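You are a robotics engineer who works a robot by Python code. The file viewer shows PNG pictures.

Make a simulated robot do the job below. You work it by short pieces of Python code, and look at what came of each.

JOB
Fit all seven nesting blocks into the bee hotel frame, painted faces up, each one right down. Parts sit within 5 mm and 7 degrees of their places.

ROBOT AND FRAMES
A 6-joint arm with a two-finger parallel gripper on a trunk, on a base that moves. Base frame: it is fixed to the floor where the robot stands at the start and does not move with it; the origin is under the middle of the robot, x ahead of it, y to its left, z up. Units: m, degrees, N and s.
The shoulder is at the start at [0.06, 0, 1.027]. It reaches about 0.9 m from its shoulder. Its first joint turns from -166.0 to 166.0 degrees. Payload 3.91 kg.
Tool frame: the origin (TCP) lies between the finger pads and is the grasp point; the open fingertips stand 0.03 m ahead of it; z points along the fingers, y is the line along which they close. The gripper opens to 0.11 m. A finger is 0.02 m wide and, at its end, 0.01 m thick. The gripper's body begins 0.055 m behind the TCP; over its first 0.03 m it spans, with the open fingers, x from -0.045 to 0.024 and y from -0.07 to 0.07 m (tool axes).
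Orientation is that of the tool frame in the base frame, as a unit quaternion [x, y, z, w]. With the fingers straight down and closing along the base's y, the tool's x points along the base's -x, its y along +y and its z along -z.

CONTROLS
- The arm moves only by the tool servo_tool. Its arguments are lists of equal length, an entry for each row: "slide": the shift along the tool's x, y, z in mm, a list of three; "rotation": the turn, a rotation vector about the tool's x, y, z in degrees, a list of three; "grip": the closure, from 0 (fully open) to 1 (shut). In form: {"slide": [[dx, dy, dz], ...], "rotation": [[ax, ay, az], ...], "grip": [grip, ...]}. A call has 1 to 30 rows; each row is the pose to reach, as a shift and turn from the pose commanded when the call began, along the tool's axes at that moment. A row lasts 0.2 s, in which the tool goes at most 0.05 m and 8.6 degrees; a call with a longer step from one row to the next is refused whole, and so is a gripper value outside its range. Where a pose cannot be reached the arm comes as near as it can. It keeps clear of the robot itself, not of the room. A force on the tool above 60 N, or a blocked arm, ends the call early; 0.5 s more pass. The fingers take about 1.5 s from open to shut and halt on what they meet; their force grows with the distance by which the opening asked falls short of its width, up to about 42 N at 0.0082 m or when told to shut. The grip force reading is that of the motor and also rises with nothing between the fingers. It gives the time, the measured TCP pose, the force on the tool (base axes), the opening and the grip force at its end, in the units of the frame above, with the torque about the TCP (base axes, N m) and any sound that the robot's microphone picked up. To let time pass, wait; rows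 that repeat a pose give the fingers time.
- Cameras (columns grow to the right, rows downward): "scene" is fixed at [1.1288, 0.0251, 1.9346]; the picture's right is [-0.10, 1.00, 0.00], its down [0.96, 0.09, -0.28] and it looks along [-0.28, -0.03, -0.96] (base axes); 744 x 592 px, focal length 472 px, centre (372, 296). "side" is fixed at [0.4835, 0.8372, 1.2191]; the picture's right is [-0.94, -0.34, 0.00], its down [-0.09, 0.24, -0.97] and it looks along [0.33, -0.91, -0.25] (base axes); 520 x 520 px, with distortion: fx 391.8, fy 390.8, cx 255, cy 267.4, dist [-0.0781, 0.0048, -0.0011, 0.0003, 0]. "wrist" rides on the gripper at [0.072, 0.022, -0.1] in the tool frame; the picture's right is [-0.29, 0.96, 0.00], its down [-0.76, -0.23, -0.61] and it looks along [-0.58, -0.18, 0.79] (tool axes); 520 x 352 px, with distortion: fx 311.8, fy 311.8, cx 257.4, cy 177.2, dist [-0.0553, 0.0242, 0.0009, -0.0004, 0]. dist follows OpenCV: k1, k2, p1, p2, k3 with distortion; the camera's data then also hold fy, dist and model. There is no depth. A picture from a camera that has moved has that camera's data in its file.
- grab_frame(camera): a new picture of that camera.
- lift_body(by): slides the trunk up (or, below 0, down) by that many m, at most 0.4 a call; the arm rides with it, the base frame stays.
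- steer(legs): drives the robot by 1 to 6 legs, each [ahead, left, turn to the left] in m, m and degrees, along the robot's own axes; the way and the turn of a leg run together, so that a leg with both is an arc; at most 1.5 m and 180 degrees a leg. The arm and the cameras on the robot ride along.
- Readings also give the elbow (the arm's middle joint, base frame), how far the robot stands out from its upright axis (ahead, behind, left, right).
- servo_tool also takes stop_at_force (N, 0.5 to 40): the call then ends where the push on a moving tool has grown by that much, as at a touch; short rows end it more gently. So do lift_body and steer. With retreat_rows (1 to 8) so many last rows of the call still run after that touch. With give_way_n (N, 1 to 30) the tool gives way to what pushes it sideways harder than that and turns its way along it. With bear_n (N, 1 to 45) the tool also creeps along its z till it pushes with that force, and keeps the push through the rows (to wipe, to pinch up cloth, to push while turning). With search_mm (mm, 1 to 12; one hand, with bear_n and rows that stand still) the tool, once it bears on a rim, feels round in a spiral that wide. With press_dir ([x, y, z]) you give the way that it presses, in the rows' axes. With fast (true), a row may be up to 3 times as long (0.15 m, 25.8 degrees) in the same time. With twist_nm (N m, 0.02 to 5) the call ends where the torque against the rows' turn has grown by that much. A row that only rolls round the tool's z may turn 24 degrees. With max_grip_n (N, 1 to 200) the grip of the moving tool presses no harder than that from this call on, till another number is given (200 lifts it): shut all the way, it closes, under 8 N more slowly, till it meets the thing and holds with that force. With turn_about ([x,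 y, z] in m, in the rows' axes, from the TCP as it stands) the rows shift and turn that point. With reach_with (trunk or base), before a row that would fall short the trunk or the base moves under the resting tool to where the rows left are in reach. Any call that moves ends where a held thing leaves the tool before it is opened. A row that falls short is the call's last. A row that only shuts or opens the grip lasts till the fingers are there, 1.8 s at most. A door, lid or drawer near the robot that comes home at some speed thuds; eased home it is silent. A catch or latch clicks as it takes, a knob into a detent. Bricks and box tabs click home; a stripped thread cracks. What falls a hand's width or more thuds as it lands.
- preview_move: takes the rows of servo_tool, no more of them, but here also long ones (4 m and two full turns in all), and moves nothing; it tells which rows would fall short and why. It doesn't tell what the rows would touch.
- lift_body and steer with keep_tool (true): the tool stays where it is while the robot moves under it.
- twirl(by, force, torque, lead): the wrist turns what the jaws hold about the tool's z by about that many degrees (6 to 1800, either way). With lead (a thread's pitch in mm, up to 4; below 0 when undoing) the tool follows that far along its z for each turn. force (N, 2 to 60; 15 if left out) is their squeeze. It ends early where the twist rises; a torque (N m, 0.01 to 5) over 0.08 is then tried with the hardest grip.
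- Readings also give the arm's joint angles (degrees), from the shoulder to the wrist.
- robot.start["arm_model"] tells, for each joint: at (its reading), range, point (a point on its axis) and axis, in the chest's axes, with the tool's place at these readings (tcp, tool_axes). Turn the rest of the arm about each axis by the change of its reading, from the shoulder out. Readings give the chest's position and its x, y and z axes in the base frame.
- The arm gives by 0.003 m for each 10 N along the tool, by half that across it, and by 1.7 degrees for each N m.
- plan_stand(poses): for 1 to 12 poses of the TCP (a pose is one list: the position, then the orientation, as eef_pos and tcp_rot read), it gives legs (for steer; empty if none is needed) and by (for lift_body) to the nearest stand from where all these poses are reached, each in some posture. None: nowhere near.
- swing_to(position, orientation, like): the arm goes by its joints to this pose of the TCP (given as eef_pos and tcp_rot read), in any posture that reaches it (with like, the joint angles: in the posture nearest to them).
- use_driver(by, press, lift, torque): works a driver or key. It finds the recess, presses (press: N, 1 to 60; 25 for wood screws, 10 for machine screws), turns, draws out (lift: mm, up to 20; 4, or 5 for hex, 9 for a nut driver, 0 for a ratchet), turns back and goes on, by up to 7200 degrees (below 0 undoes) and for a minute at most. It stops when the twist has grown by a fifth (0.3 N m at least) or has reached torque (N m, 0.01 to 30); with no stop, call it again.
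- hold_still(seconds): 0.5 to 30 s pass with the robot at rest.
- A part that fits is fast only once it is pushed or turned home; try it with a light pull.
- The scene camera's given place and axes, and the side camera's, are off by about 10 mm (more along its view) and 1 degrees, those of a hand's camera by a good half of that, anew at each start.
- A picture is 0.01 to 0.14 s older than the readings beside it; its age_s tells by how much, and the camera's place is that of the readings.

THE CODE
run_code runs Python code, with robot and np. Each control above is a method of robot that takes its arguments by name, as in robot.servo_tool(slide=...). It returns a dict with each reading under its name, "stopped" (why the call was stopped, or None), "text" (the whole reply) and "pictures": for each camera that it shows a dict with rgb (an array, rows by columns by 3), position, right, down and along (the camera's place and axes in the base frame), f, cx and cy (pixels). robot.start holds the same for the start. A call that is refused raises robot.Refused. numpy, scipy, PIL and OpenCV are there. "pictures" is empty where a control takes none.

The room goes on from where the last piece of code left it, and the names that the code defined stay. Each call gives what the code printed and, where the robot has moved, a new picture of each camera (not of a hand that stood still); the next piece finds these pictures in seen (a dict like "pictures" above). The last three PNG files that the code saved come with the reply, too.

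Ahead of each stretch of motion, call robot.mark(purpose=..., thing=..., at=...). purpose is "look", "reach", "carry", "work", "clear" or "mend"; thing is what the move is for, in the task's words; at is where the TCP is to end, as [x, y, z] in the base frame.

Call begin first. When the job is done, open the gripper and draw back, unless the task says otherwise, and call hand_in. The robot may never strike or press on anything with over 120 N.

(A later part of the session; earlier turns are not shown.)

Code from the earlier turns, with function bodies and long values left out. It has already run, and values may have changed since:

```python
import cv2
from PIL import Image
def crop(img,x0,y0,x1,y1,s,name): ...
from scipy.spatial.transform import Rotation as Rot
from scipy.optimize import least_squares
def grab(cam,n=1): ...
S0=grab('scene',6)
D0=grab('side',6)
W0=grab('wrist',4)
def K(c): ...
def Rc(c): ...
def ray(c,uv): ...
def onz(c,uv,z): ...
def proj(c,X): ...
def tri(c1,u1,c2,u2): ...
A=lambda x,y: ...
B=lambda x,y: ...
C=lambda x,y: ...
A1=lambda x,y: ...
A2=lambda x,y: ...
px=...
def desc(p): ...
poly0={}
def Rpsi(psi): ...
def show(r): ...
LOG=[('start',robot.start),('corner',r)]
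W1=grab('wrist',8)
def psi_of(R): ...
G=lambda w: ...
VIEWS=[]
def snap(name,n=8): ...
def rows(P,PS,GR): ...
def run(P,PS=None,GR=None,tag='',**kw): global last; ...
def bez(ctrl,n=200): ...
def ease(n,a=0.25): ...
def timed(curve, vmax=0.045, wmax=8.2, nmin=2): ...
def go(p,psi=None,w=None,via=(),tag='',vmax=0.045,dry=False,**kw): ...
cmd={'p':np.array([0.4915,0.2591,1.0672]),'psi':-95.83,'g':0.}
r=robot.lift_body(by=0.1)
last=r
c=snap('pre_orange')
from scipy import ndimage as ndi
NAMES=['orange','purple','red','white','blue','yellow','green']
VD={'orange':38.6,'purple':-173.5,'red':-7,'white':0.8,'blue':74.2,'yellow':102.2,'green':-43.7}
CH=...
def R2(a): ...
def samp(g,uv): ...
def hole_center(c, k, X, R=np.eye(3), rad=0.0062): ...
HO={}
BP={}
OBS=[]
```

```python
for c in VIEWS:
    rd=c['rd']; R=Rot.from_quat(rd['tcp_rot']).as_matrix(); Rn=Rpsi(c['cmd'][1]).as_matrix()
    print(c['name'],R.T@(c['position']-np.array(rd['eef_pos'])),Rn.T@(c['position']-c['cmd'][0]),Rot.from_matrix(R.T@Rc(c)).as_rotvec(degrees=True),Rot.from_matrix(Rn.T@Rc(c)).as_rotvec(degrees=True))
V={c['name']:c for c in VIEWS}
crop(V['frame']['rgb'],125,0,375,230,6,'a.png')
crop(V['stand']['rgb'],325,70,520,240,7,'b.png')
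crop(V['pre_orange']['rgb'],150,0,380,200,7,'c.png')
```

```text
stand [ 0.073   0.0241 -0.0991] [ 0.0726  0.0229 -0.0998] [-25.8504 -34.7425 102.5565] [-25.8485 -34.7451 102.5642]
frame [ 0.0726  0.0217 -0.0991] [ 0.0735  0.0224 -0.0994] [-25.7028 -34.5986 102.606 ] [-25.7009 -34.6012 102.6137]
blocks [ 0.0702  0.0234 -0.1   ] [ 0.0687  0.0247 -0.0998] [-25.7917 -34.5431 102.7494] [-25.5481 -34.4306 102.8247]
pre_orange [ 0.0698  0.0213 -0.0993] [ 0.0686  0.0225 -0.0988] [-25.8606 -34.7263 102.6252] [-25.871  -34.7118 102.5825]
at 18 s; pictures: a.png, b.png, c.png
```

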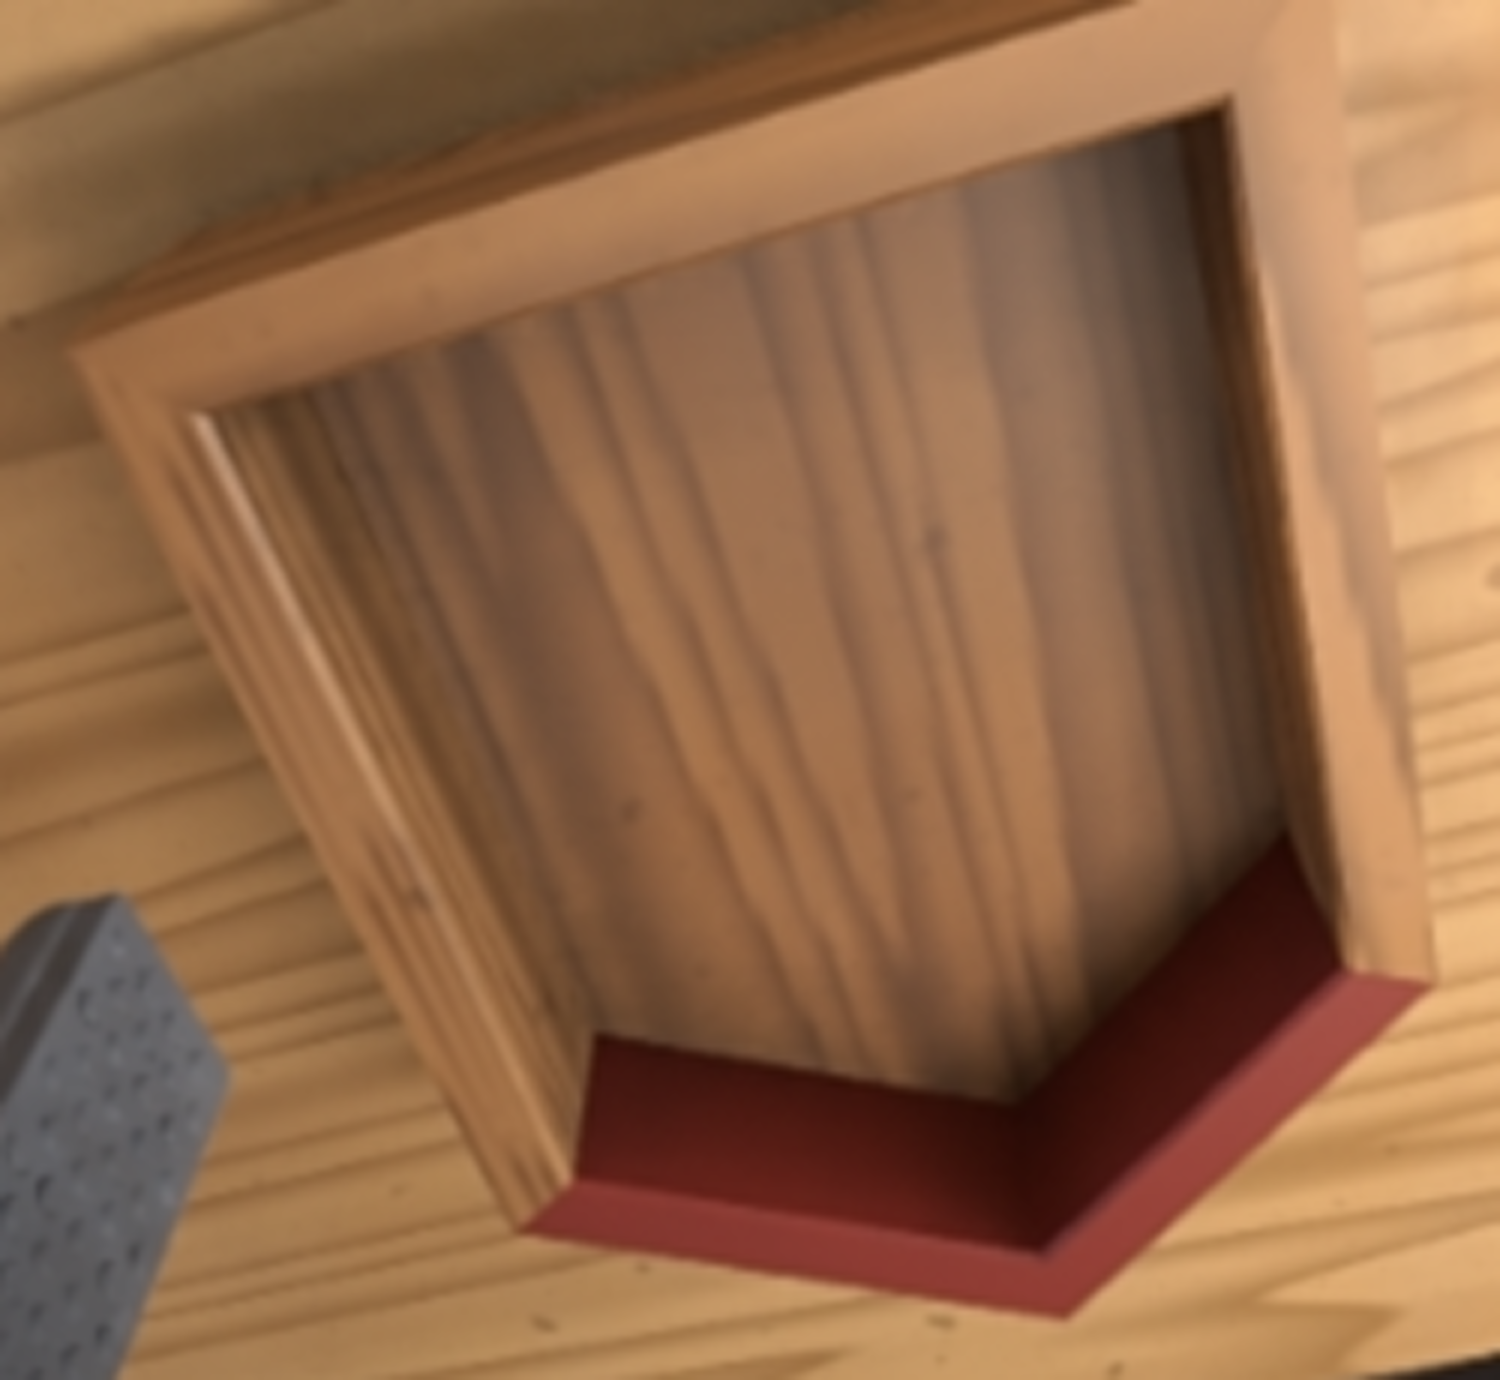

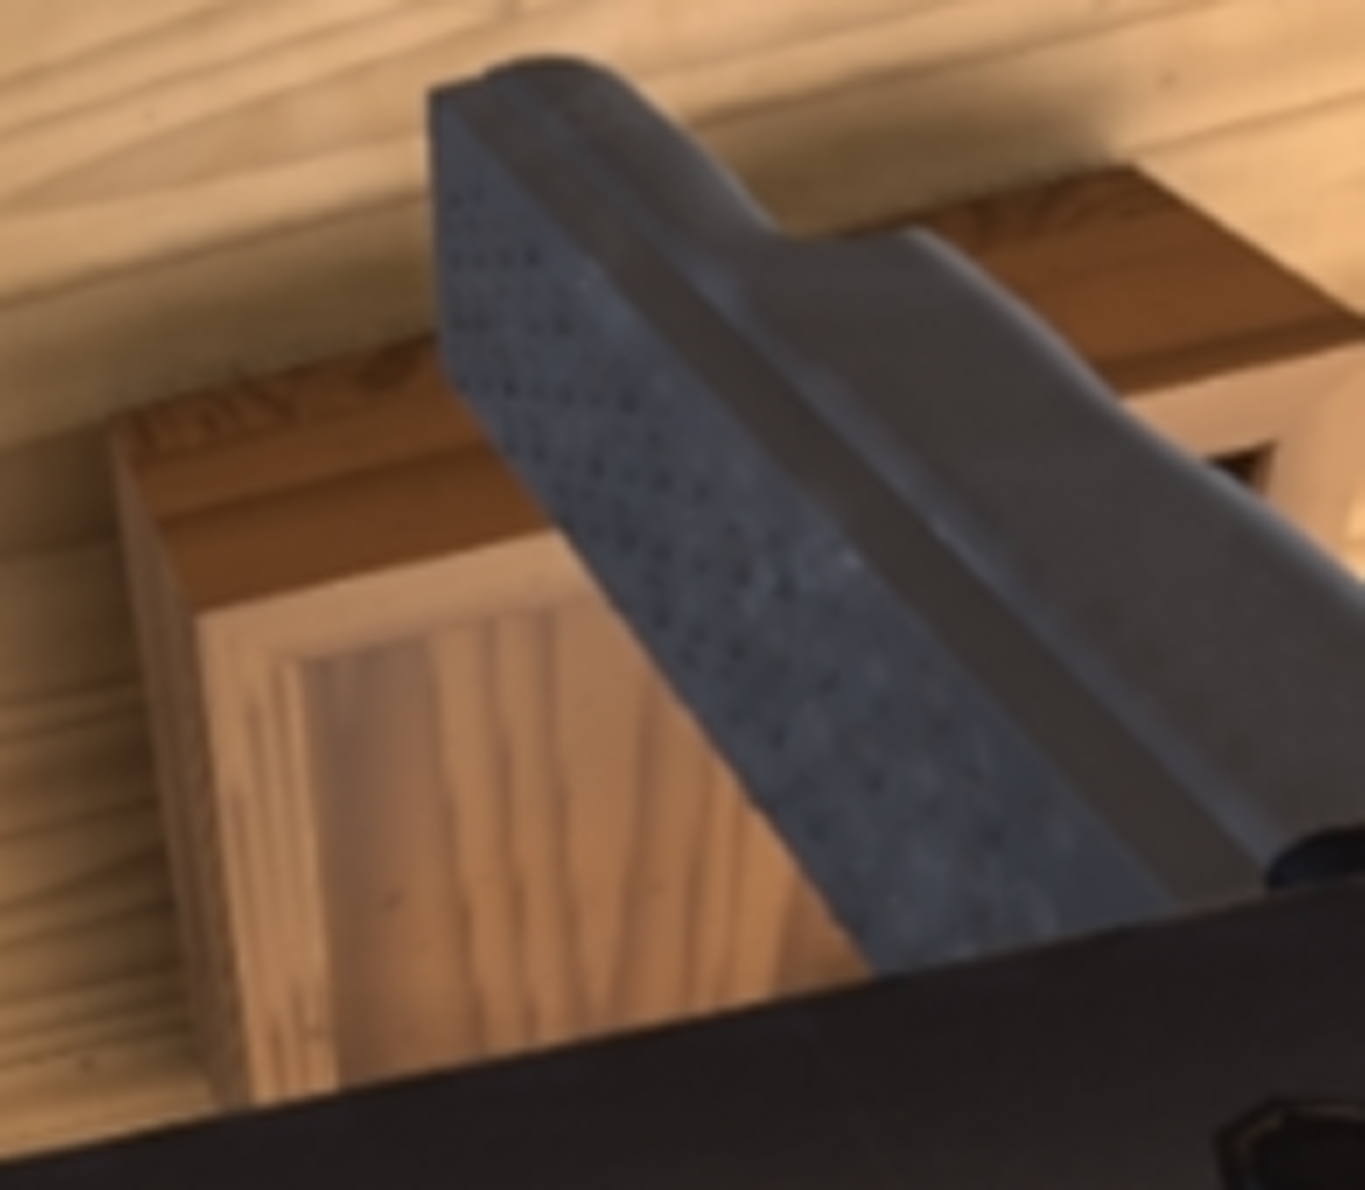

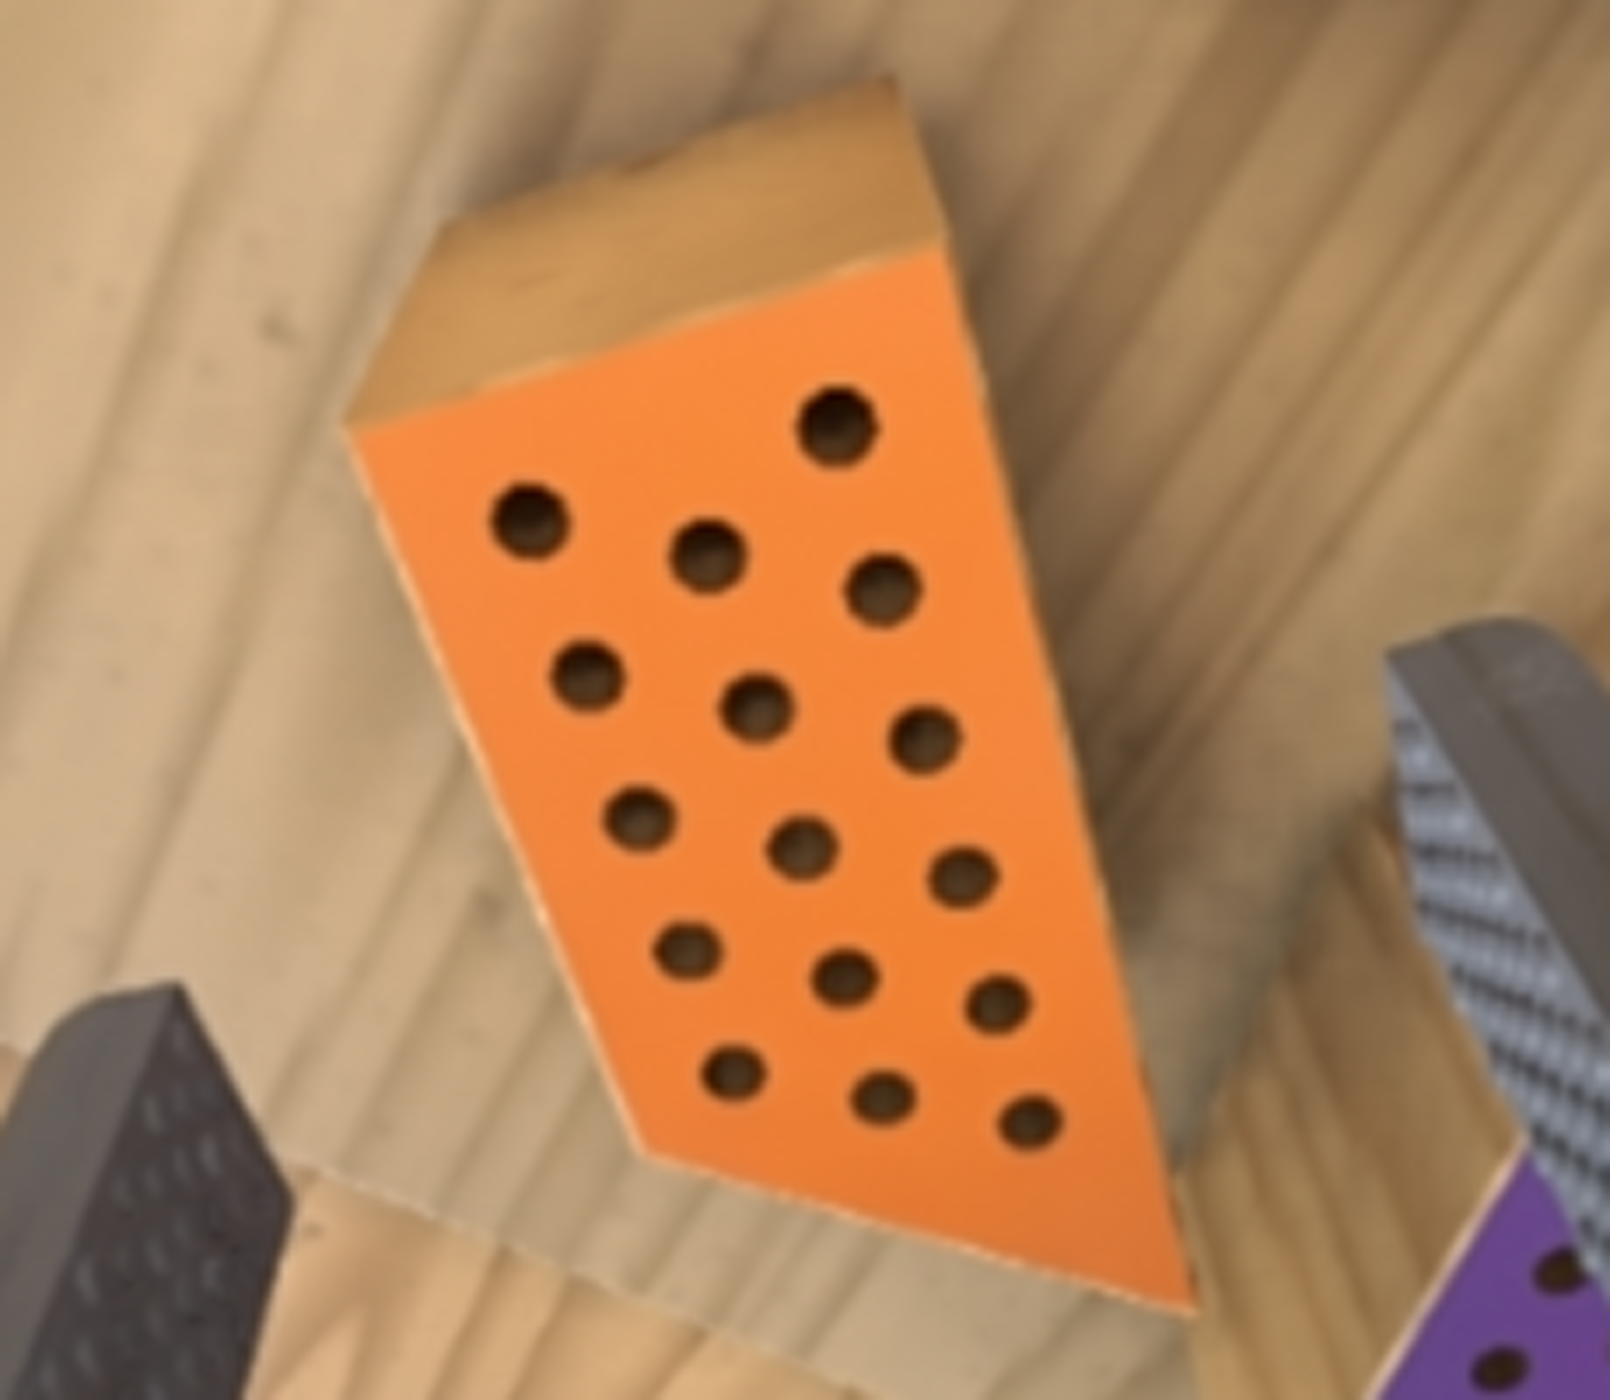

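```python
def U(x0,y0,s): return lambda x,y:np.array([x0+(x+.5)/s-.5,y0+(y+.5)/s-.5])
W3=U(0,0,3)
RHE0=Rot.from_rotvec([-25.8,-34.65,102.63],degrees=True)
PAR={'scene':np.zeros(6),'side':np.zeros(6),'he':np.zeros(6),'lat':np.array([0.00703,0.0131]),'ztop':np.array([0.883]),'zb':np.array([0.807]),'zt':np.array([0.802]),
 'fr':np.array([0.5435,0.0832,-95.6]),'fs':np.array([0.153,0.157,0.150,0.0856,0.2026]),'fz':np.array([0.870,0.820]),'fw':np.array([0.014,0.002]),'fing':np.array([0.01,0.03,0.0])}
for k in NAMES: PAR['b_'+k]=BP[k].copy()
def tcp0(c):
    rd=c['rd']; p=0.5*np.array(rd['eef_pos'])+0.5*(c['cmd'][0]+c.get('off',np.array([0.0006,0.0009,-0.0003])))
    Rn=Rpsi(c['cmd'][1]); d1=(Rot.from_quat(rd['tcp_rot'])*Rn.inv()).as_rotvec(); d2=(Rot.from_matrix(Rc(c))*RHE0.inv()*Rn.inv()).as_rotvec()
    return p,Rot.from_rotvec(0.7*d1+0.3*d2)*Rn
V['stand']['off']=np.array([-0.0006,0,0])
def addview(c):
    V[c['name']]=c; c['t0']=tcp0(c); PAR['v_'+c['name']]=np.zeros(6)
for c in VIEWS: addview(c)
def mkcam(c,p,R):
    d={k:c[k] for k in ('f','fy','cx','cy','dist','rgb','avg') if k in c}; d['position']=p; d['R']=R; return d
_Rc=Rc
def Rc(c): return c['R'] if 'R' in c else _Rc(c)
def tcpv(n,P):
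    p,R=V[n]['t0']; d=P['v_'+n]; return p+d[:3],(Rot.from_rotvec(d[3:])*R).as_matrix()
def hecam(P): return mkcam(W0,np.array([0.0718,0.022,-0.1])+P['he'][:3],(Rot.from_rotvec(P['he'][3:])*RHE0).as_matrix())
def cam(n,P=None):
    P=P or PAR
    if n in('scene','side'):
        c=S0 if n=='scene' else D0
        return mkcam(c,c['position']+P[n][:3],Rot.from_rotvec(P[n][3:]).as_matrix()@_Rc(c))
    h=hecam(P)
    if n=='tool': return h
    p,R=tcpv(n,P); return mkcam(V[n],p+R@h['position'],R@h['R'])
def place2(pose,L,z): 
    q=np.array(L).reshape(-1,2)@R2(pose[2]).T+pose[:2]; return np.c_[q,np.full(len(q),z)]
def holes(k,P=None,pose=None,z=None):
    P=P or PAR; return place2(P['b_'+k] if pose is None else pose,HO[k]*P['lat'],P['ztop'][0] if z is None else z)
def offset_poly(p,d):
    p=np.array(p); e=np.roll(p,-1,0)-p; e/=np.linalg.norm(e,axis=1)[:,None]
    s=np.sign(np.sum(p[:,0]*np.roll(p[:,1],-1)-p[:,1]*np.roll(p[:,0],-1))); n=s*np.c_[e[:,1],-e[:,0]]; m=np.roll(n,1,0)
    return p+d*(n+m)/(1+(n*m).sum(1))[:,None]
def fpoly(P=None):
    P=P or PAR; w,l0,l1,ua,va=P['fs']   # local (v,u)
    return np.array([[0,0],[l0,0],[va,ua],[l1,w],[0,w]])
def fpts(P):
    q=fpoly(P); o=offset_poly(q,P['fw'][0]); ch=offset_poly(q,P['fw'][1]); f=P['fr']
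    return {'ot':place2(f,o,P['fz'][0]),'ob':place2(f,o,P['zt'][0]),'ct':place2(f,ch,P['fz'][0]),'it':place2(f,q,P['fz'][0]-P['fw'][1]),'ib':place2(f,q,P['fz'][1])}
HOBS=[]  # view, block, idx, uv
def detect(n,k,seed=None,X=None,c=None,R=np.eye(3)):
    c=c or cam(n); X=holes(k) if X is None else X
    if seed is not None:
        s=onz(c,seed[1],X[0,2])[0]; j=np.where((HO[k]==seed[0]).all(1))[0][0]; X=X+(s-X[j])
    I=[];UV=[]
    for i,x in enumerate(X):
        h=hole_center(c,k,x,R)
        if h is not None and h[1]<(0.25 if n=='scene' else 0.09) and np.linalg.norm(h[3]-x)<0.004 and 2.3<h[2]<4.0: I.append(i);UV.append(h[0])
    return np.array(I,int),np.array(UV)
for k in NAMES: HOBS.append(('scene',k,*detect('scene',k)))
for n,k,s in [('blocks','red',((0,0),W3(558,530))),('blocks','white',((0,0),W3(726,336))),('blocks','green',((0,0),W3(1070,167))),('blocks','yellow',((0,0),W3(960,594))),('blocks','blue',((-2,0),W3(1271,602))),('pre_orange','orange',((0,0),W3(794,364))),('pre_orange','purple',((0,0),W3(1125,617)))]:
    HOBS.append((n,k,*detect(n,k,s)))
print([(n,k,len(I)) for n,k,I,u in HOBS])
F6=U(125,0,6); F7=U(325,70,7); B9=U(315,165,9); C9=U(265,290,9); O7=U(150,0,7); C6=U(20,270,6)
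FOBS=[('frame','ot',0,F6(66,350)),('frame','ot',1,F6(520,1232)),('frame','ot',2,F6(1067,1321)),('frame','ot',3,F6(1437,986)),
('frame','it',0,F6(208,417)),('frame','it',1,F6(577,1177)),('frame','it',2,F6(1040,1252)),('frame','it',3,F6(1343,968)),('frame','it',4,F6(1223,108)),
('frame','ib',1,F6(595,1033)),('frame','ib',2,F6(1015,1106)),('frame','ib',3,F6(1287,833)),
('stand','ot',0,F7(198,616)),('stand','ob',0,F7(108,418)),('stand','ob',4,F7(1130,163)),('stand','it',0,F7(302,664)),
('scene','ot',1,B9(360,107)),('scene','ot',0,B9(992,220)),('scene','ot',2,B9(85,392)),('scene','ot',3,B9(250,706)),('scene','ob',4,B9(864,907)),('scene','ob',3,B9(264,795)),('scene','it',2,B9(155,405)),('scene','it',3,B9(290,660)),('scene','it',4,B9(836,764)),('scene','ib',1,B9(388,243)),
('side','ot',4,C9(83,376)),('side','ot',0,C9(838,517)),('side','ot',1,C9(987,246)),('side','ot',2,C9(668,126)),('side','ob',4,C9(84,628)),('side','ob',0,C9(818,790)),('side','ib',3,C9(370,330)),('side','ib',2,C9(650,307)),('side','ib',1,C9(838,386))]
FOBS=FOBS[:-1]
# fingers: sign x, sign y, width, uv
GOBS=[(1,1,.11,F7(427,92)),(-1,1,.11,F7(440,372)),(1,-1,.11,F6(120,891)),(-1,-1,.11,F6(232,1078)),(1,-1,.078,O7(179,979)),(-1,-1,.078,O7(296,1198)),(1,1,.078,O7(1383,654))]
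# free points on known planes: name -> (plane, obs)
POBS={'w1':('ztop',[('scene',A1(578,86)),('side',C6(1088,262)),('blocks',W3(673,120))]),'w3':('ztop',[('scene',A1(397,475)),('side',C6(893,193)),('blocks',W3(777,516))]),
'g1':('ztop',[('scene',A1(1017,290)),('side',C6(803,366))]),'y2':('ztop',[('scene',A1(667,790)),('side',C6(633,234)),('blocks',W3(1107,577))]),
'p2':('ztop',[('scene',A2(847,993)),('side',C6(121,216))]),'bl1':('ztop',[('scene',A1(1021,872)),('side',C6(438,314))]),'o1':('ztop',[('scene',A2(552,684)),('side',C6(374,175)),('pre_orange',O7(1199,1317))]),
'bd0':('zb',[('scene',A(190,15)),('side',C6(1328,342)),('blocks',W3(285,134)),('frame',W3(1440,187))]),'bd1':('zb',[('scene',A(893,150)),('side',C6(918,648))]),'bd2':('zb',[('scene',A2(876,1040)),('side',C6(68,385))]),
'bd3':('zb',[('scene',(309,512)),('pre_orange',W3(271,372))])}
for k,(pl,o) in POBS.items(): PAR['p_'+k]=onz(S0,o[0][1],PAR[pl][0])[0,:2]
VOBS=[('blocks',W3(673,120),W3(694,62)),('blocks',W3(980,496),W3(945,385)),('pre_orange',O7(948,238),O7(893,70)),('pre_orange',O7(342,428),O7(443,222)),('pre_orange',W3(1408,228),W3(1253,128)),('side',C6(803,366),C6(818,550)),('side',C6(438,314),C6(460,488))]
EXTRA=[]
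def resid(P,rep=False):
    cs={n:cam(n,P) for n in ['scene','side','tool',*V]}; out=[]
    def add(name,r,s):
        out.append(np.ravel(r/s))
        if rep: print(name,np.round(np.ravel(r),2) if np.size(r)<5 else 'rms %.2f n %d'%(np.sqrt(np.mean(r**2)),len(r)),end='; ')
    for n,k,I,uv in HOBS:
        if len(I): add((n,k),proj(cs[n],holes(k,P)[I])-uv,0.15 if n=='scene' else 0.2)
    fp=fpts(P)
    for n,t,i,uv in FOBS: add((n,t,i),proj(cs[n],fp[t][i])[0]-uv,0.5)
    for sx,sy,w,uv in GOBS: add('fing',proj(cs['tool'],[sx*P['fing'][0],sy*(w/2+P['fing'][2]),P['fing'][1]])[0]-uv,0.4)
    for k,(pl,o) in POBS.items():
        for n,uv in o: add((k,n),proj(cs[n],np.r_[P['p_'+k],P[pl][0]])[0]-uv,0.7)
    for n,a,b in VOBS:
        x=onz(cs[n],a,P['ztop'][0])[0]; x[2]=P['zb'][0]; add(('vert',n),proj(cs[n],x)[0]-b,0.9)
    for f in EXTRA: f(P,cs,add)
    for n in('scene','side'): out.append(P[n]/np.r_[[.012]*3,[.017]*3])
    out.append(P['he']/np.r_[[.006]*3,[.01]*3])
    out.append((P['fing']-[.01,.03,0])/[.0005,.001,.0005])
    for n in V: out.append(P['v_'+n]/np.r_[[.0004]*3,[.001]*3])
    return np.concatenate(out)
def solve(rep=False):
    keys=list(PAR); sz=np.cumsum([0]+[len(PAR[k]) for k in keys])
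    un=lambda x:{k:x[sz[i]:sz[i+1]] for i,k in enumerate(keys)}
    s=least_squares(lambda x:resid(un(x)),np.concatenate([PAR[k] for k in keys]),x_scale='jac',loss='soft_l1',f_scale=2,max_nfev=30)
    PAR.update(un(s.x)); sd=un(np.sqrt(np.diag(np.linalg.pinv(s.jac.T@s.jac,rcond=1e-15))))
    if rep: resid(PAR,True); print()
    print('cost',s.cost,len(s.fun))
    return sd
sd=solve(True)
for k in PAR:
    if k[:2]!='p_': print(k,PAR[k],sd[k])
print(PAR['lat']*1000)
```

```text
[('scene', 'orange', 16), ('scene', 'purple', 13), ('scene', 'red', 14), ('scene', 'white', 15), ('scene', 'blue', 8), ('scene', 'yellow', 11), ('scene', 'green', 11), ('blocks', 'red', 13), ('blocks', 'white', 15), ('blocks', 'green', 11), ('blocks', 'yellow', 11), ('blocks', 'blue', 1), ('pre_orange', 'orange', 16), ('pre_orange', 'purple', 5)]
('scene', 'orange') rms 0.64 n 16; ('scene', 'purple') rms 0.19 n 13; ('scene', 'red') rms 0.06 n 14; ('scene', 'white') rms 0.08 n 15; ('scene', 'blue') rms 0.07 n 8; ('scene', 'yellow') rms 0.05 n 11; ('scene', 'green') rms 0.08 n 11; ('blocks', 'red') rms 0.05 n 13; ('blocks', 'white') rms 0.09 n 15; ('blocks', 'green') rms 0.08 n 11; ('blocks', 'yellow') rms 0.06 n 11; ('blocks', 'blue') [-6.48 -7.76]; ('pre_orange', 'orange') rms 0.41 n 16; ('pre_orange', 'purple') rms 1.65 n 5; ('frame', 'ot', 0) [-0.52  0.48]; ('frame', 'ot', 1) [-0.28  0.07]; ('frame', 'ot', 2) [-0.1 -0.4]; ('frame', 'ot', 3) [-0.21  0.04]; ('frame', 'it', 0) [0.3  0.36]; ('frame', 'it', 1) [-0.25  0.1 ]; ('frame', 'it', 2) [0.04 0.14]; ('frame', 'it', 3) [0.18 0.08]; ('frame', 'it', 4) [-0.77 -0.16]; ('frame', 'ib', 1) [0.06 0.03]; ('frame', 'ib', 2) [0.48 0.03]; ('frame', 'ib', 3) [0.27 0.17]; ('stand', 'ot', 0) [ 0.32 -0.03]; ('stand', 'ob', 0) [ 0.43 -0.55]; ('stand', 'ob', 4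) [0.22 0.09]; ('stand', 'it', 0) [-0.24 -0.17]; ('scene', 'ot', 1) [0.09 0.07]; ('scene', 'ot', 0) [0.59 0.53]; ('scene', 'ot', 2) [ 0.14 -0.09]; ('scene', 'ot', 3) [ 0.13 -0.05]; ('scene', 'ob', 4) [-0.36  0.58]; ('scene', 'ob', 3) [0.13 0.23]; ('scene', 'it', 2) [-0.12 -0.43]; ('scene', 'it', 3) [0.13 0.08]; ('scene', 'it', 4) [-0.28  0.06]; ('scene', 'ib', 1) [-0.2   0.55]; ('side', 'ot', 4) [0.23 0.03]; ('side', 'ot', 0) [0.04 0.3 ]; ('side', 'ot', 1) [ 0.02 -0.13]; ('side', 'ot', 2) [0.29 0.06]; ('side', 'ob', 4) [-0.16 -0.17]; ('side', 'ob', 0) [-0.08 -0.08]; ('side', 'ib', 3) [-0.28  0.32]; ('side', 'ib', 2) [ 0.02 -0.08]; fing [-0.46  0.03]; fing [-0.09 -0.09]; fing [0.3  0.06]; fing [ 0.28 -0.43]; fing [-0.25  0.32]; fing [-0.05  0.92]; fing [ 0.26 -0.25]; ('w1', 'scene') [-0.24  0.05]; ('w1', 'side') [-0.23 -0.02]; ('w1', 'blocks') [-0.01 -0.09]; ('w3', 'scene') [ 0.32 -0.6 ]; ('w3', 'side') [0.81 0.66]; ('w3', 'blocks') [0.22 0.58]; ('g1', 'scene') [-0.13 -0.05]; ('g1', 'side') [-0.08  0.2 ]; ('y2', 'scene') [-0.25 -0.48]; ('y2', 'side') [-0.06  0.23]; ('y2', 'blocks') [0.18 0.21]; ('p2', 'scene') [-0.15 -0.09]; ('p2', 'side') [-0.18  0.15]; ('bl1', 'scene') [0.1  0.22]; ('bl1', 'side') [0.28 0.18]; ('o1', 'scene') [-1.19  2.44]; ('o1', 'side') [-1.1  -0.02]; ('o1', 'pre_orange') [ 0.3 -0.9]; ('bd0', 'scene') [ 0.89 -0.71]; ('bd0', 'side') [-0.1  -0.67]; ('bd0', 'blocks') [-0.3  -0.35]; ('bd0', 'frame') [1.12 0.26]; ('bd1', 'scene') [ 0.7  -0.05]; ('bd1', 'side') [ 0.13 -1.27]; ('bd2', 'scene') [0.18 0.12]; ('bd2', 'side') [ 0.24 -0.1 ]; ('bd3', 'scene') [-1.18 -5.92]; ('bd3', 'pre_orange') [0.25 0.73]; ('vert', 'blocks') [ 0.1  -0.71]; ('vert', 'blocks') [-0.17 -1.28]; ('vert', 'pre_orange') [-2.92 -1.44]; ('vert', 'pre_orange') [-2.91 -2.21]; ('vert', 'pre_orange')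 [-1.79 -0.69]; ('vert', 'side') [0.11 0.3 ]; ('vert', 'side') [0.11 0.4 ]; 
cost 734.0934191641363 517
scene [ 0.0016  0.0021 -0.0087  0.0013 -0.0015 -0.0025] [0.0038 0.0046 0.0032 0.0044 0.0037 0.0017]
side [ 0.0021 -0.0052  0.0011  0.0011 -0.0044  0.0074] [0.0032 0.0029 0.0038 0.004  0.0025 0.0034]
he [-0.0006 -0.0038  0.0027 -0.0001 -0.0058 -0.004 ] [0.0006 0.0004 0.0013 0.0016 0.0024 0.0015]
lat [0.007  0.0129] [0. 0.]
ztop [0.8873] [0.0015]
zb [0.8149] [0.0018]
zt [0.8074] [0.0018]
fr [  0.5559   0.0878 -96.1123] [0.0006 0.0008 0.131 ]
fs [0.1497 0.1549 0.1474 0.0828 0.2004] [0.0006 0.0007 0.0006 0.0005 0.0008]
fz [0.8742 0.8255] [0.0016 0.0018]
fw [0.0154 0.0016] [0.0002 0.0006]
fing [0.0098 0.0298 0.0015] [0.0001 0.001  0.0003]
b_orange [ 1.2133  0.0343 35.2294] [0.0014 0.0005 0.1684]
b_purple [   1.2596    0.1421 -174.0348] [0.0015 0.0007 0.2628]
b_red [ 0.9848 -0.0262 -7.811 ] [0.0009 0.0006 0.1609]
b_white [0.9577 0.0533 0.8064] [0.0008 0.0004 0.1373]
b_blue [ 1.1218  0.1656 74.3802] [0.0011 0.0006 0.4445]
b_yellow [  1.0739   0.0682 102.0088] [0.001  0.0004 0.1988]
b_green [  0.9641   0.1482 -43.4578] [0.0007 0.0005 0.1601]
v_stand [ 0.0005  0.0002 -0.0001  0.0003 -0.0008  0.0005] [0.0005 0.0004 0.0004 0.001  0.0011 0.001 ]
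v_frame [-0.0006 -0.0004  0.0005 -0.0007  0.0003  0.0005] [0.0004 0.0004 0.0005 0.001  0.001  0.001 ]
v_blocks [-0.0007 -0.0003 -0.0007  0.0002  0.0037  0.0011] [0.0005 0.0004 0.0004 0.0009 0.0023 0.0011]
v_pre_orange [-0.0029 -0.0008  0.0001  0.0338 -0.0008 -0.0663] [0.0011 0.0006 0.0004 0.0039 0.0011 0.0024]
[ 6.9677 12.9135]
at 18 s; pictures: none, as the robot has not moved
```

```python
HOBS=[h for h in HOBS if (h[0],h[1]) not in [('blocks','blue'),('pre_orange','purple')]]
PAR['v_pre_orange']=np.zeros(6)
sd=solve()
for n,k in [('blocks','blue'),('pre_orange','purple'),('pre_orange','blue')]: HOBS.append((n,k,*detect(n,k)))
sd=solve(True)
for k in PAR:
    if k[:2]!='p_': print(k,PAR[k],sd[k])
print(PAR['lat']*1000)
```

```text
cost 41.40466180704537 505
('scene', 'orange') rms 0.04 n 16; ('scene', 'purple') rms 0.10 n 13; ('scene', 'red') rms 0.04 n 14; ('scene', 'white') rms 0.07 n 15; ('scene', 'blue') rms 0.04 n 8; ('scene', 'yellow') rms 0.04 n 11; ('scene', 'green') rms 0.08 n 11; ('blocks', 'red') rms 0.04 n 13; ('blocks', 'white') rms 0.05 n 15; ('blocks', 'green') rms 0.03 n 11; ('blocks', 'yellow') rms 0.04 n 11; ('pre_orange', 'orange') rms 0.03 n 16; ('blocks', 'blue') [-0.04  0.01 -0.06  0.05]; ('pre_orange', 'purple') rms 0.04 n 6; ('frame', 'ot', 0) [-0.33  0.19]; ('frame', 'ot', 1) [-0.45  0.17]; ('frame', 'ot', 2) [-0.06 -0.26]; ('frame', 'ot', 3) [ 0.08 -0.01]; ('frame', 'it', 0) [0.63 0.23]; ('frame', 'it', 1) [-0.32  0.12]; ('frame', 'it', 2) [0.08 0.18]; ('frame', 'it', 3) [0.36 0.04]; ('frame', 'it', 4) [-0.62 -0.32]; ('frame', 'ib', 1) [-0.04  0.01]; ('frame', 'ib', 2) [0.38 0.02]; ('frame', 'ib', 3) [0.23 0.19]; ('stand', 'ot', 0) [ 0.22 -0.14]; ('stand', 'ob', 0) [ 0.23 -0.35]; ('stand', 'ob', 4) [-0.09  0.12]; ('stand', 'it', 0) [-0.18 -0.14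]; ('scene', 'ot', 1) [ 0.04 -0.03]; ('scene', 'ot', 0) [0.29 0.25]; ('scene', 'ot', 2) [ 0.23 -0.08]; ('scene', 'ot', 3) [ 0.12 -0.03]; ('scene', 'ob', 4) [-0.49  0.25]; ('scene', 'ob', 3) [0.11 0.07]; ('scene', 'it', 2) [ 0.   -0.44]; ('scene', 'it', 3) [0.14 0.03]; ('scene', 'it', 4) [-0.45 -0.16]; ('scene', 'ib', 1) [-0.22  0.45]; ('side', 'ot', 4) [0.29 0.07]; ('side', 'ot', 0) [0.04 0.39]; ('side', 'ot', 1) [-0.05 -0.13]; ('side', 'ot', 2) [ 0.26 -0.02]; ('side', 'ob', 4) [-0.09 -0.24]; ('side', 'ob', 0) [-0.08 -0.12]; ('side', 'ib', 3) [-0.27  0.3 ]; ('side', 'ib', 2) [-0.05 -0.06]; fing [-0.13  0.12]; fing [ 0.12 -0.03]; fing [-0.05 -0.14]; fing [-0.24 -0.46]; fing [ 0.15 -0.03]; fing [0.14 0.75]; fing [-0.07 -0.06]; ('w1', 'scene') [-0.34  0.  ]; ('w1', 'side') [-0.19 -0.1 ]; ('w1', 'blocks') [ 0.04 -0.1 ]; ('w3', 'scene') [ 0.33 -0.58]; ('w3', 'side') [0.82 0.5 ]; ('w3', 'blocks') [0.23 0.56]; ('g1', 'scene') [-0.2  -0.13]; ('g1', 'side') [-0.18  0.26]; ('y2', 'scene') [-0.22 -0.43]; ('y2', 'side') [-0.2   0.11]; ('y2', 'blocks') [0.11 0.14]; ('p2', 'scene') [-0.2 -0.2]; ('p2', 'side') [-0.37 -0.03]; ('bl1', 'scene') [0.03 0.13]; ('bl1', 'side') [0.15 0.16]; ('o1', 'scene') [-0.23 -0.51]; ('o1', 'side') [0.03 0.19]; ('o1', 'pre_orange') [0.01 0.28]; ('bd0', 'scene') [ 0.82 -0.7 ]; ('bd0', 'side') [-0.06 -0.51]; ('bd0', 'blocks') [ 0.1 -0.1]; ('bd0', 'frame') [0.41 0.41]; ('bd1', 'scene') [ 0.44 -0.12]; ('bd1', 'side') [ 0.02 -0.78]; ('bd2', 'scene') [0.   0.01]; ('bd2', 'side') [0.01 0.01]; ('bd3', 'scene') [-0.61 -1.01]; ('bd3', 'pre_orange') [0.13 0.44]; ('vert', 'blocks') [-0.14 -0.56]; ('vert', 'blocks') [-0.56 -1.43]; ('vert', 'pre_orange') [-0.04  0.47]; ('vert', 'pre_orange') [ 0.22 -0.37]; ('vert', 'pre_orange') [-0.88  0.39]; ('vert', 'side') [0.18 0.68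]; ('vert', 'side') [0.21 0.78]; 
cost 42.10211585889006 521
scene [-0.0004  0.0012 -0.0042  0.0019 -0.0072 -0.0021] [0.0031 0.0044 0.0019 0.0041 0.0028 0.0013]
side [ 0.0003 -0.0032  0.0009  0.0037 -0.0038  0.0101] [0.0031 0.0026 0.0038 0.0039 0.0024 0.0033]
he [-0.0027 -0.005   0.0049 -0.0039 -0.     -0.0078] [0.0004 0.0003 0.0012 0.0013 0.0014 0.0013]
lat [0.007 0.013] [0. 0.]
ztop [0.8832] [0.0013]
zb [0.8093] [0.0015]
zt [0.803] [0.0016]
fr [  0.5563   0.0867 -95.9313] [0.0005 0.0006 0.1224]
fs [0.1502 0.1548 0.1477 0.083  0.2005] [0.0005 0.0006 0.0006 0.0005 0.0007]
fz [0.8699 0.8208] [0.0015 0.0016]
fw [0.0155 0.0015] [0.0002 0.0006]
fing [0.0096 0.0299 0.0005] [0.0001 0.001  0.0003]
b_orange [ 1.2172  0.0342 39.0796] [0.0006 0.0004 0.1043]
b_purple [   1.2652    0.1429 -173.5755] [0.0006 0.0005 0.1955]
b_red [ 0.9877 -0.0268 -7.6777] [0.0005 0.0004 0.1492]
b_white [0.9604 0.0531 0.9451] [0.0004 0.0003 0.1233]
b_blue [ 1.1256  0.1664 74.0193] [0.0005 0.0004 0.3793]
b_yellow [  1.0775   0.0683 102.0116] [0.0005 0.0003 0.1906]
b_green [  0.9668   0.1488 -43.4129] [0.0004 0.0003 0.1486]
v_stand [ 0.0002  0.0002 -0.0001  0.0004 -0.0002  0.0001] [0.0004 0.0004 0.0004 0.001  0.001  0.001 ]
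v_frame [-0.0001 -0.0003  0.0004 -0.0007  0.0001  0.0003] [0.0003 0.0004 0.0004 0.001  0.0009 0.001 ]
v_blocks [-0.      0.0001 -0.0001  0.0002  0.0002 -0.0003] [0.0003 0.0003 0.0003 0.0009 0.0009 0.0008]
v_pre_orange [-0.     -0.     -0.0001 -0.0002 -0.0001  0.0001] [0.0004 0.0004 0.0003 0.0009 0.001  0.0009]
[ 7.0036 13.0099]
at 18 s; pictures: none, as the robot has not moved
```

```python
EXTRA.append(lambda P,cs,add: add('lat',(P['lat']-[.007,.013])*1000,0.005))
sd=solve()
def toloc(pose,X): return (np.array(X)[:,:2]-pose[:2])@R2(pose[2])
SH={k:toloc(PAR['b_'+k],onz(cam('scene'),px[k],PAR['ztop'][0])) for k in NAMES}
SH={k:offset_poly(v,-0.0008) for k,v in SH.items()}
CC={'orange':[1,-1.15,0],'purple':[0,-1,1],'red':[1,-1.15,0],'white':[-.6,0,1],'blue':[-.7,0,1],'yellow':[-.3,1,-.9],'green':[-.85,1,0]}
def samp3(img,uv):
    return cv2.remap(img.astype(np.float32),uv[...,0].astype(np.float32),uv[...,1].astype(np.float32),cv2.INTER_CUBIC)
def edges(c,k,pose,z,rng=0.003,sh=None):
    sh=SH[k] if sh is None else sh; out=[]
    g=c['avg']@np.array(CC[k]); H,W=g.shape
    for i in range(len(sh)):
        a,b=sh[i],sh[(i+1)%len(sh)]; e=(b-a); L=np.linalg.norm(e); e/=L; nn=np.array([-e[1],e[0]])
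        if nn@(a-sh.mean(0))<0: nn=-nn
        s=np.arange(0.005,L-0.005,0.001); t=np.arange(-rng,rng+1e-9,0.0001)
        Q=a+s[:,None,None]*e+t[None,:,None]*nn
        uv=proj(c,place2(pose,Q,z)).reshape(len(s),len(t),2)
        v=samp3(g,uv); pts=[]
        ok=(uv[...,0].min(1)>1)&(uv[...,1].min(1)>1)&(uv[...,0].max(1)<W-2)&(uv[...,1].max(1)<H-2)
        for j in range(len(s)):
            hi=v[j,:6].mean(); lo=v[j,-6:].mean()
            if not ok[j] or hi-lo<25: continue
            d=t[0]+np.clip((v[j]-lo)/(hi-lo),0,1).sum()*0.0001
            pts.append(a+s[j]*e+d*nn)
        out.append(np.array(pts).reshape(-1,2))
    return out
def fitline(p):
    for it in range(4):
        m=p.mean(0); n=np.linalg.svd(p-m)[2][1]; d=(p-m)@n
        p=p[np.abs(d)<max(2*d.std(),1e-4)]
    return n,n@m
def lines2poly(Ls): return np.array([np.linalg.solve(np.array([Ls[i-1][0],Ls[i][0]]),[Ls[i-1][1],Ls[i][1]]) for i in range(len(Ls))])
def fitshape(c,k,pose,z,rng=0.003):
    E=edges(c,k,pose,z,rng); sh=SH[k]
    Ls=[fitline(e) if len(e)>12 else fitline(np.array([sh[i],sh[(i+1)%len(sh)]])) for i,e in enumerate(E)]
    return lines2poly(Ls),[len(e) for e in E]
for k in NAMES:
    s,n=fitshape(cam('scene'),k,PAR['b_'+k],PAR['ztop'][0],0.0042); SH[k]=s; print(k,'scene',np.round(s*1000,1).tolist(),n)
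    vn={'orange':'pre_orange','red':'blocks','white':'blocks','yellow':'blocks','green':'blocks'}.get(k)
    if vn:
        s,n=fitshape(cam(vn),k,PAR['b_'+k],PAR['ztop'][0],0.0025); SH[k]=s; print(k,vn,np.round(s*1000,1).tolist(),n)
    desc(SH[k])
def rect(c,pose,z,v0,v1,u0,u1,s=10):
    vv,uu=np.meshgrid(np.arange(v0*s,v1*s)/s/1000,np.arange(u1*s,u0*s,-1)/s/1000)
    uv=proj(c,place2(pose,np.c_[vv.ravel(),uu.ravel()],z)).reshape(*vv.shape,2)
    return np.clip(samp3(c['avg'],uv),0,255).astype(np.uint8)
im=rect(cam('pre_orange'),PAR['b_orange'],PAR['ztop'][0],-60,80,-35,35)
im2=rect(cam('blocks'),PAR['b_green'],PAR['ztop'][0],-60,80,-35,35)
Image.fromarray(np.vstack([im,im2])).save('a.png'); desc(fpoly())
```

```text
cost 42.1524928168875 523
orange scene [[-46.1, 24.8], [63.5, 24.2], [27.6, -24.3], [-46.5, -24.1]] [101, 50, 65, 38]
orange pre_orange [[-45.8, 24.7], [63.8, 24.5], [27.5, -24.2], [-45.9, -24.3]] [100, 51, 65, 39]
  len [109.6  60.7  73.4  49. ] dir [  -0.1 -126.7 -179.9   90. ] ang [ 90.   53.4 126.7  89.9] area -4470
purple scene [[49.2, 23.9], [22.9, -24.2], [-53.9, -24.3], [-17.4, 24.4]] [45, 67, 52, 57]
  len [54.8 76.8 60.9 66.6] dir [-118.7 -179.9   53.2   -0.5] ang [ 61.8 118.8  53.1 126.4] area -3481
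red scene [[-37.9, -20.2], [-38.4, 20.8], [26.7, 21.0], [47.6, -20.4]] [30, 57, 35, 75]
red blocks [[-37.6, -19.8], [-37.8, 20.3], [26.8, 20.5], [47.6, -20.4]] [31, 56, 37, 76]
  len [40.1 64.6 45.9 85.2] dir [ 90.3   0.1 -63.  179.6] ang [ 90.8  89.8 116.9  62.6] area -3030
white scene [[-31.4, -21.1], [-52.4, 20.6], [25.3, 20.9], [58.9, -20.8]] [35, 67, 43, 78]
white blocks [[-30.7, -20.7], [-52.0, 20.5], [25.2, 20.7], [58.1, -20.6]] [37, 68, 44, 81]
  len [46.4 77.2 52.8 88.9] dir [ 117.4    0.1  -51.4 -179.9] ang [117.3  62.7 128.5  51.4] area -3424
blue scene [[-26.4, 26.7], [35.8, 26.8], [16.5, -27.7], [-26.6, -27.4]] [52, 48, 34, 45]
  len [62.2 57.8 43.  54.1] dir [   0.1 -109.5  179.7   89.8] ang [ 90.3  70.4 109.2  90.1] area -2856
yellow scene [[-23.4, 27.0], [27.1, 27.1], [38.8, -26.9], [-42.3, -27.2]] [40, 46, 71, 44]
yellow blocks [[-23.5, 26.8], [27.3, 26.9], [38.8, -27.0], [-42.5, -27.2]] [41, 46, 47, 48]
  len [50.8 55.1 81.3 57.3] dir [   0.   -77.9 -179.8   70.6] ang [109.4 102.1  78.1  70.4] area -3564
green scene [[-32.1, -26.3], [-43.6, 27.0], [19.7, 26.6], [36.6, 4.5], [20.4, -26.4]] [45, 53, 17, 24, 44]
green blocks [[-32.0, -26.7], [-43.5, 26.7], [18.7, 26.7], [36.6, 4.0], [19.8, -26.7]] [0, 54, 18, 25, 43]
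  len [54.6 62.2 28.9 35.  51.8] dir [ 102.2    0.   -51.7 -118.6  179.9] ang [102.2  77.9 128.2 113.1 118.6] area -3509
  len [154.8  94.7  85.4 147.7 150.2] dir [  0.   61.2 128.1 180.  -90. ] ang [ 90.  118.8 113.  128.1  90. ] area 26437
at 18 s; pictures: a.png
```

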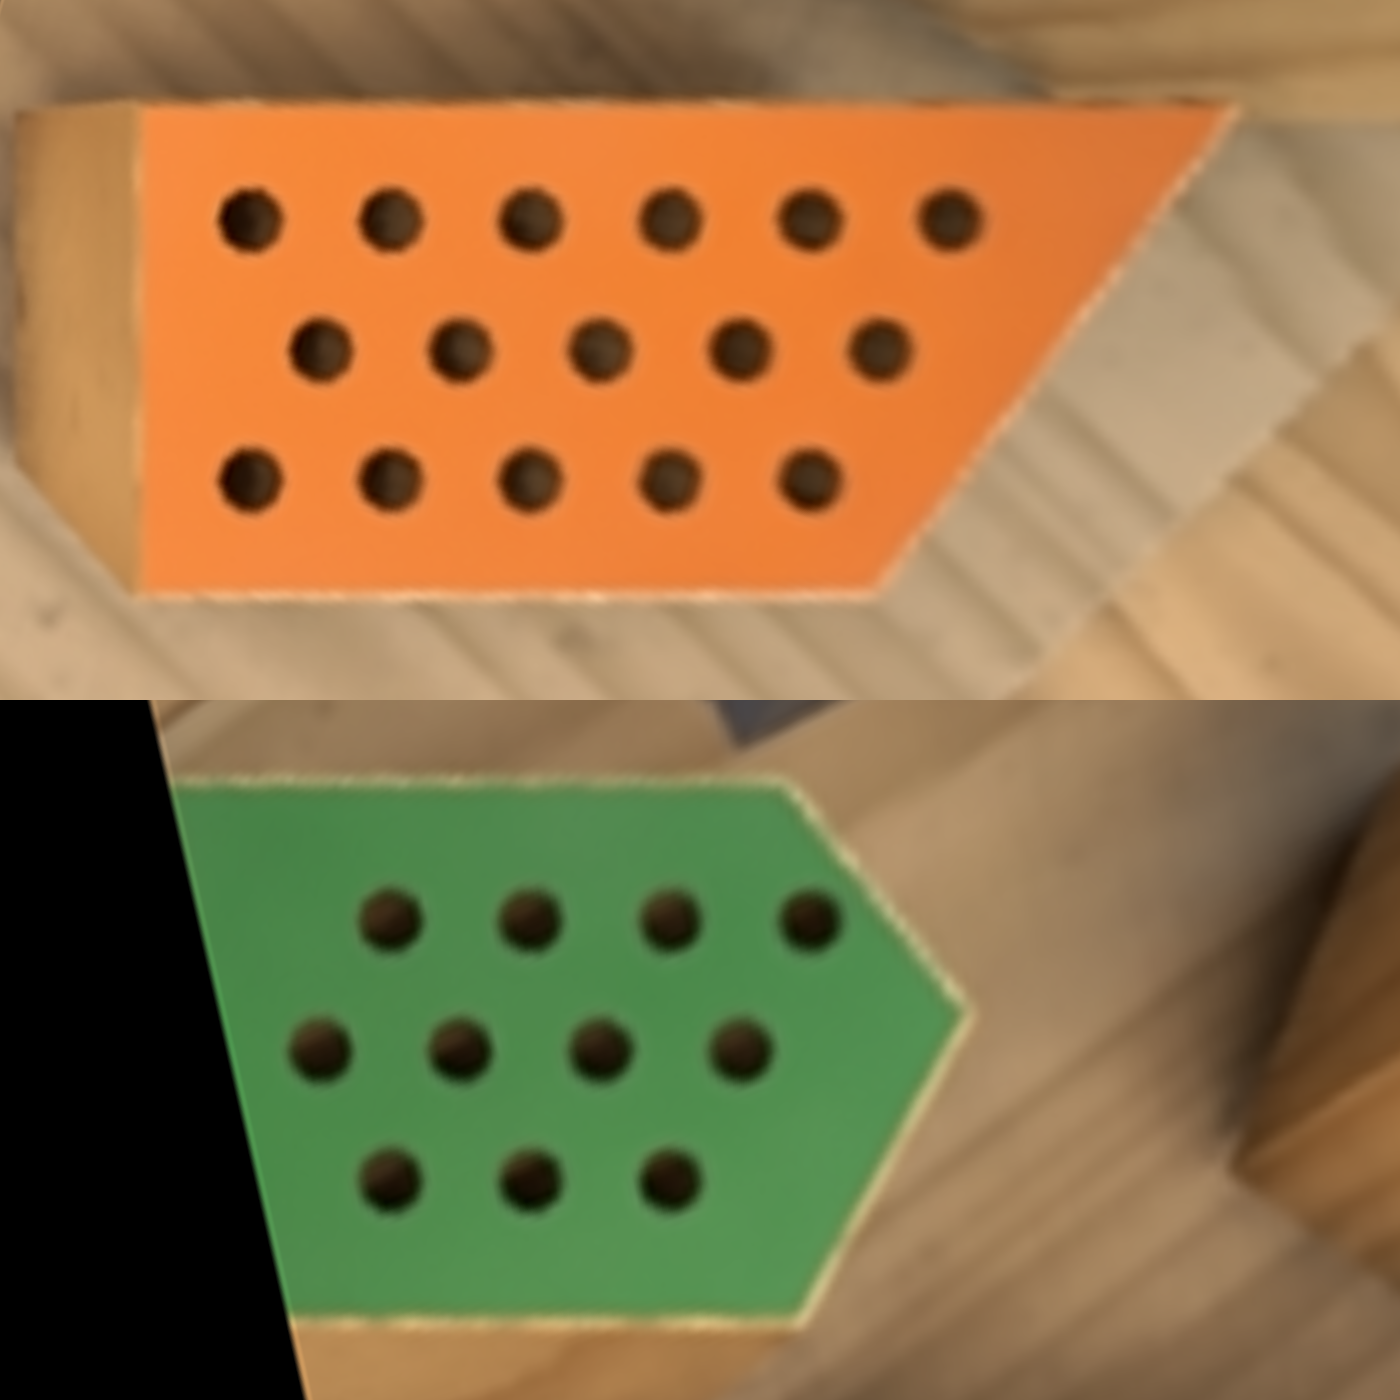

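```python
OFF=np.array([0.0006,0.0010,-0.0003])
def descend_grip(k,depth,wopen,dv=0.0):
    b=PAR['b_'+k]; w=np.ptp(SH[k][:,1])+0.0012
    p=place2(b,[dv,0],PAR['ztop'][0]+0.03-depth)[0]-OFF; psi=cmd['psi']+((b[2]-cmd['psi']+180)%360-180)
    c=bez([cmd['p'],[p[0],p[1],cmd['p'][2]-0.02],[p[0],p[1],p[2]+0.03],p]); t=np.linspace(0,1,len(c))
    T=timed(np.c_[c,cmd['psi']+(psi-cmd['psi'])*np.minimum(1,2*t)],0.022)
    P=list(T[:,:3])+[p,p]; PS=list(T[:,3])+[psi,psi]; GR=[G(wopen)]*(len(T)+1)+[G(w-0.012)]
    robot.mark(purpose='reach',thing=k+' nesting block',at=[float(a) for a in p])
    return run(P,PS,GR,tag='grip '+k)
r=descend_grip('orange',0.020,0.066)
c=snap('grip_orange'); crop(c['rgb'],0,0,520,352,3,'a.png')
```

```text
grip orange t 20.5 stop None pos [1.2177, 0.0353, 0.8921] err mm [ 1.3  2.1 -1.5] rot err [0.1  0.4  0.07] F [0.0, -0.2, 1.1] T [-0.03, -0.03, -0.01] w 0.0495 42.0 q [-46.2, 74.0, 0.0, 38.8, 0.0, 67.5, -88.8] chest [0.8106, 0.5803, 1.1283] {'mean force': [0.09, -0.12, -0.11], "joints allow a turn about the tool's z of": [260.0, -80.0]}
at 21 s; pictures: scene, wrist, side, a.png
```

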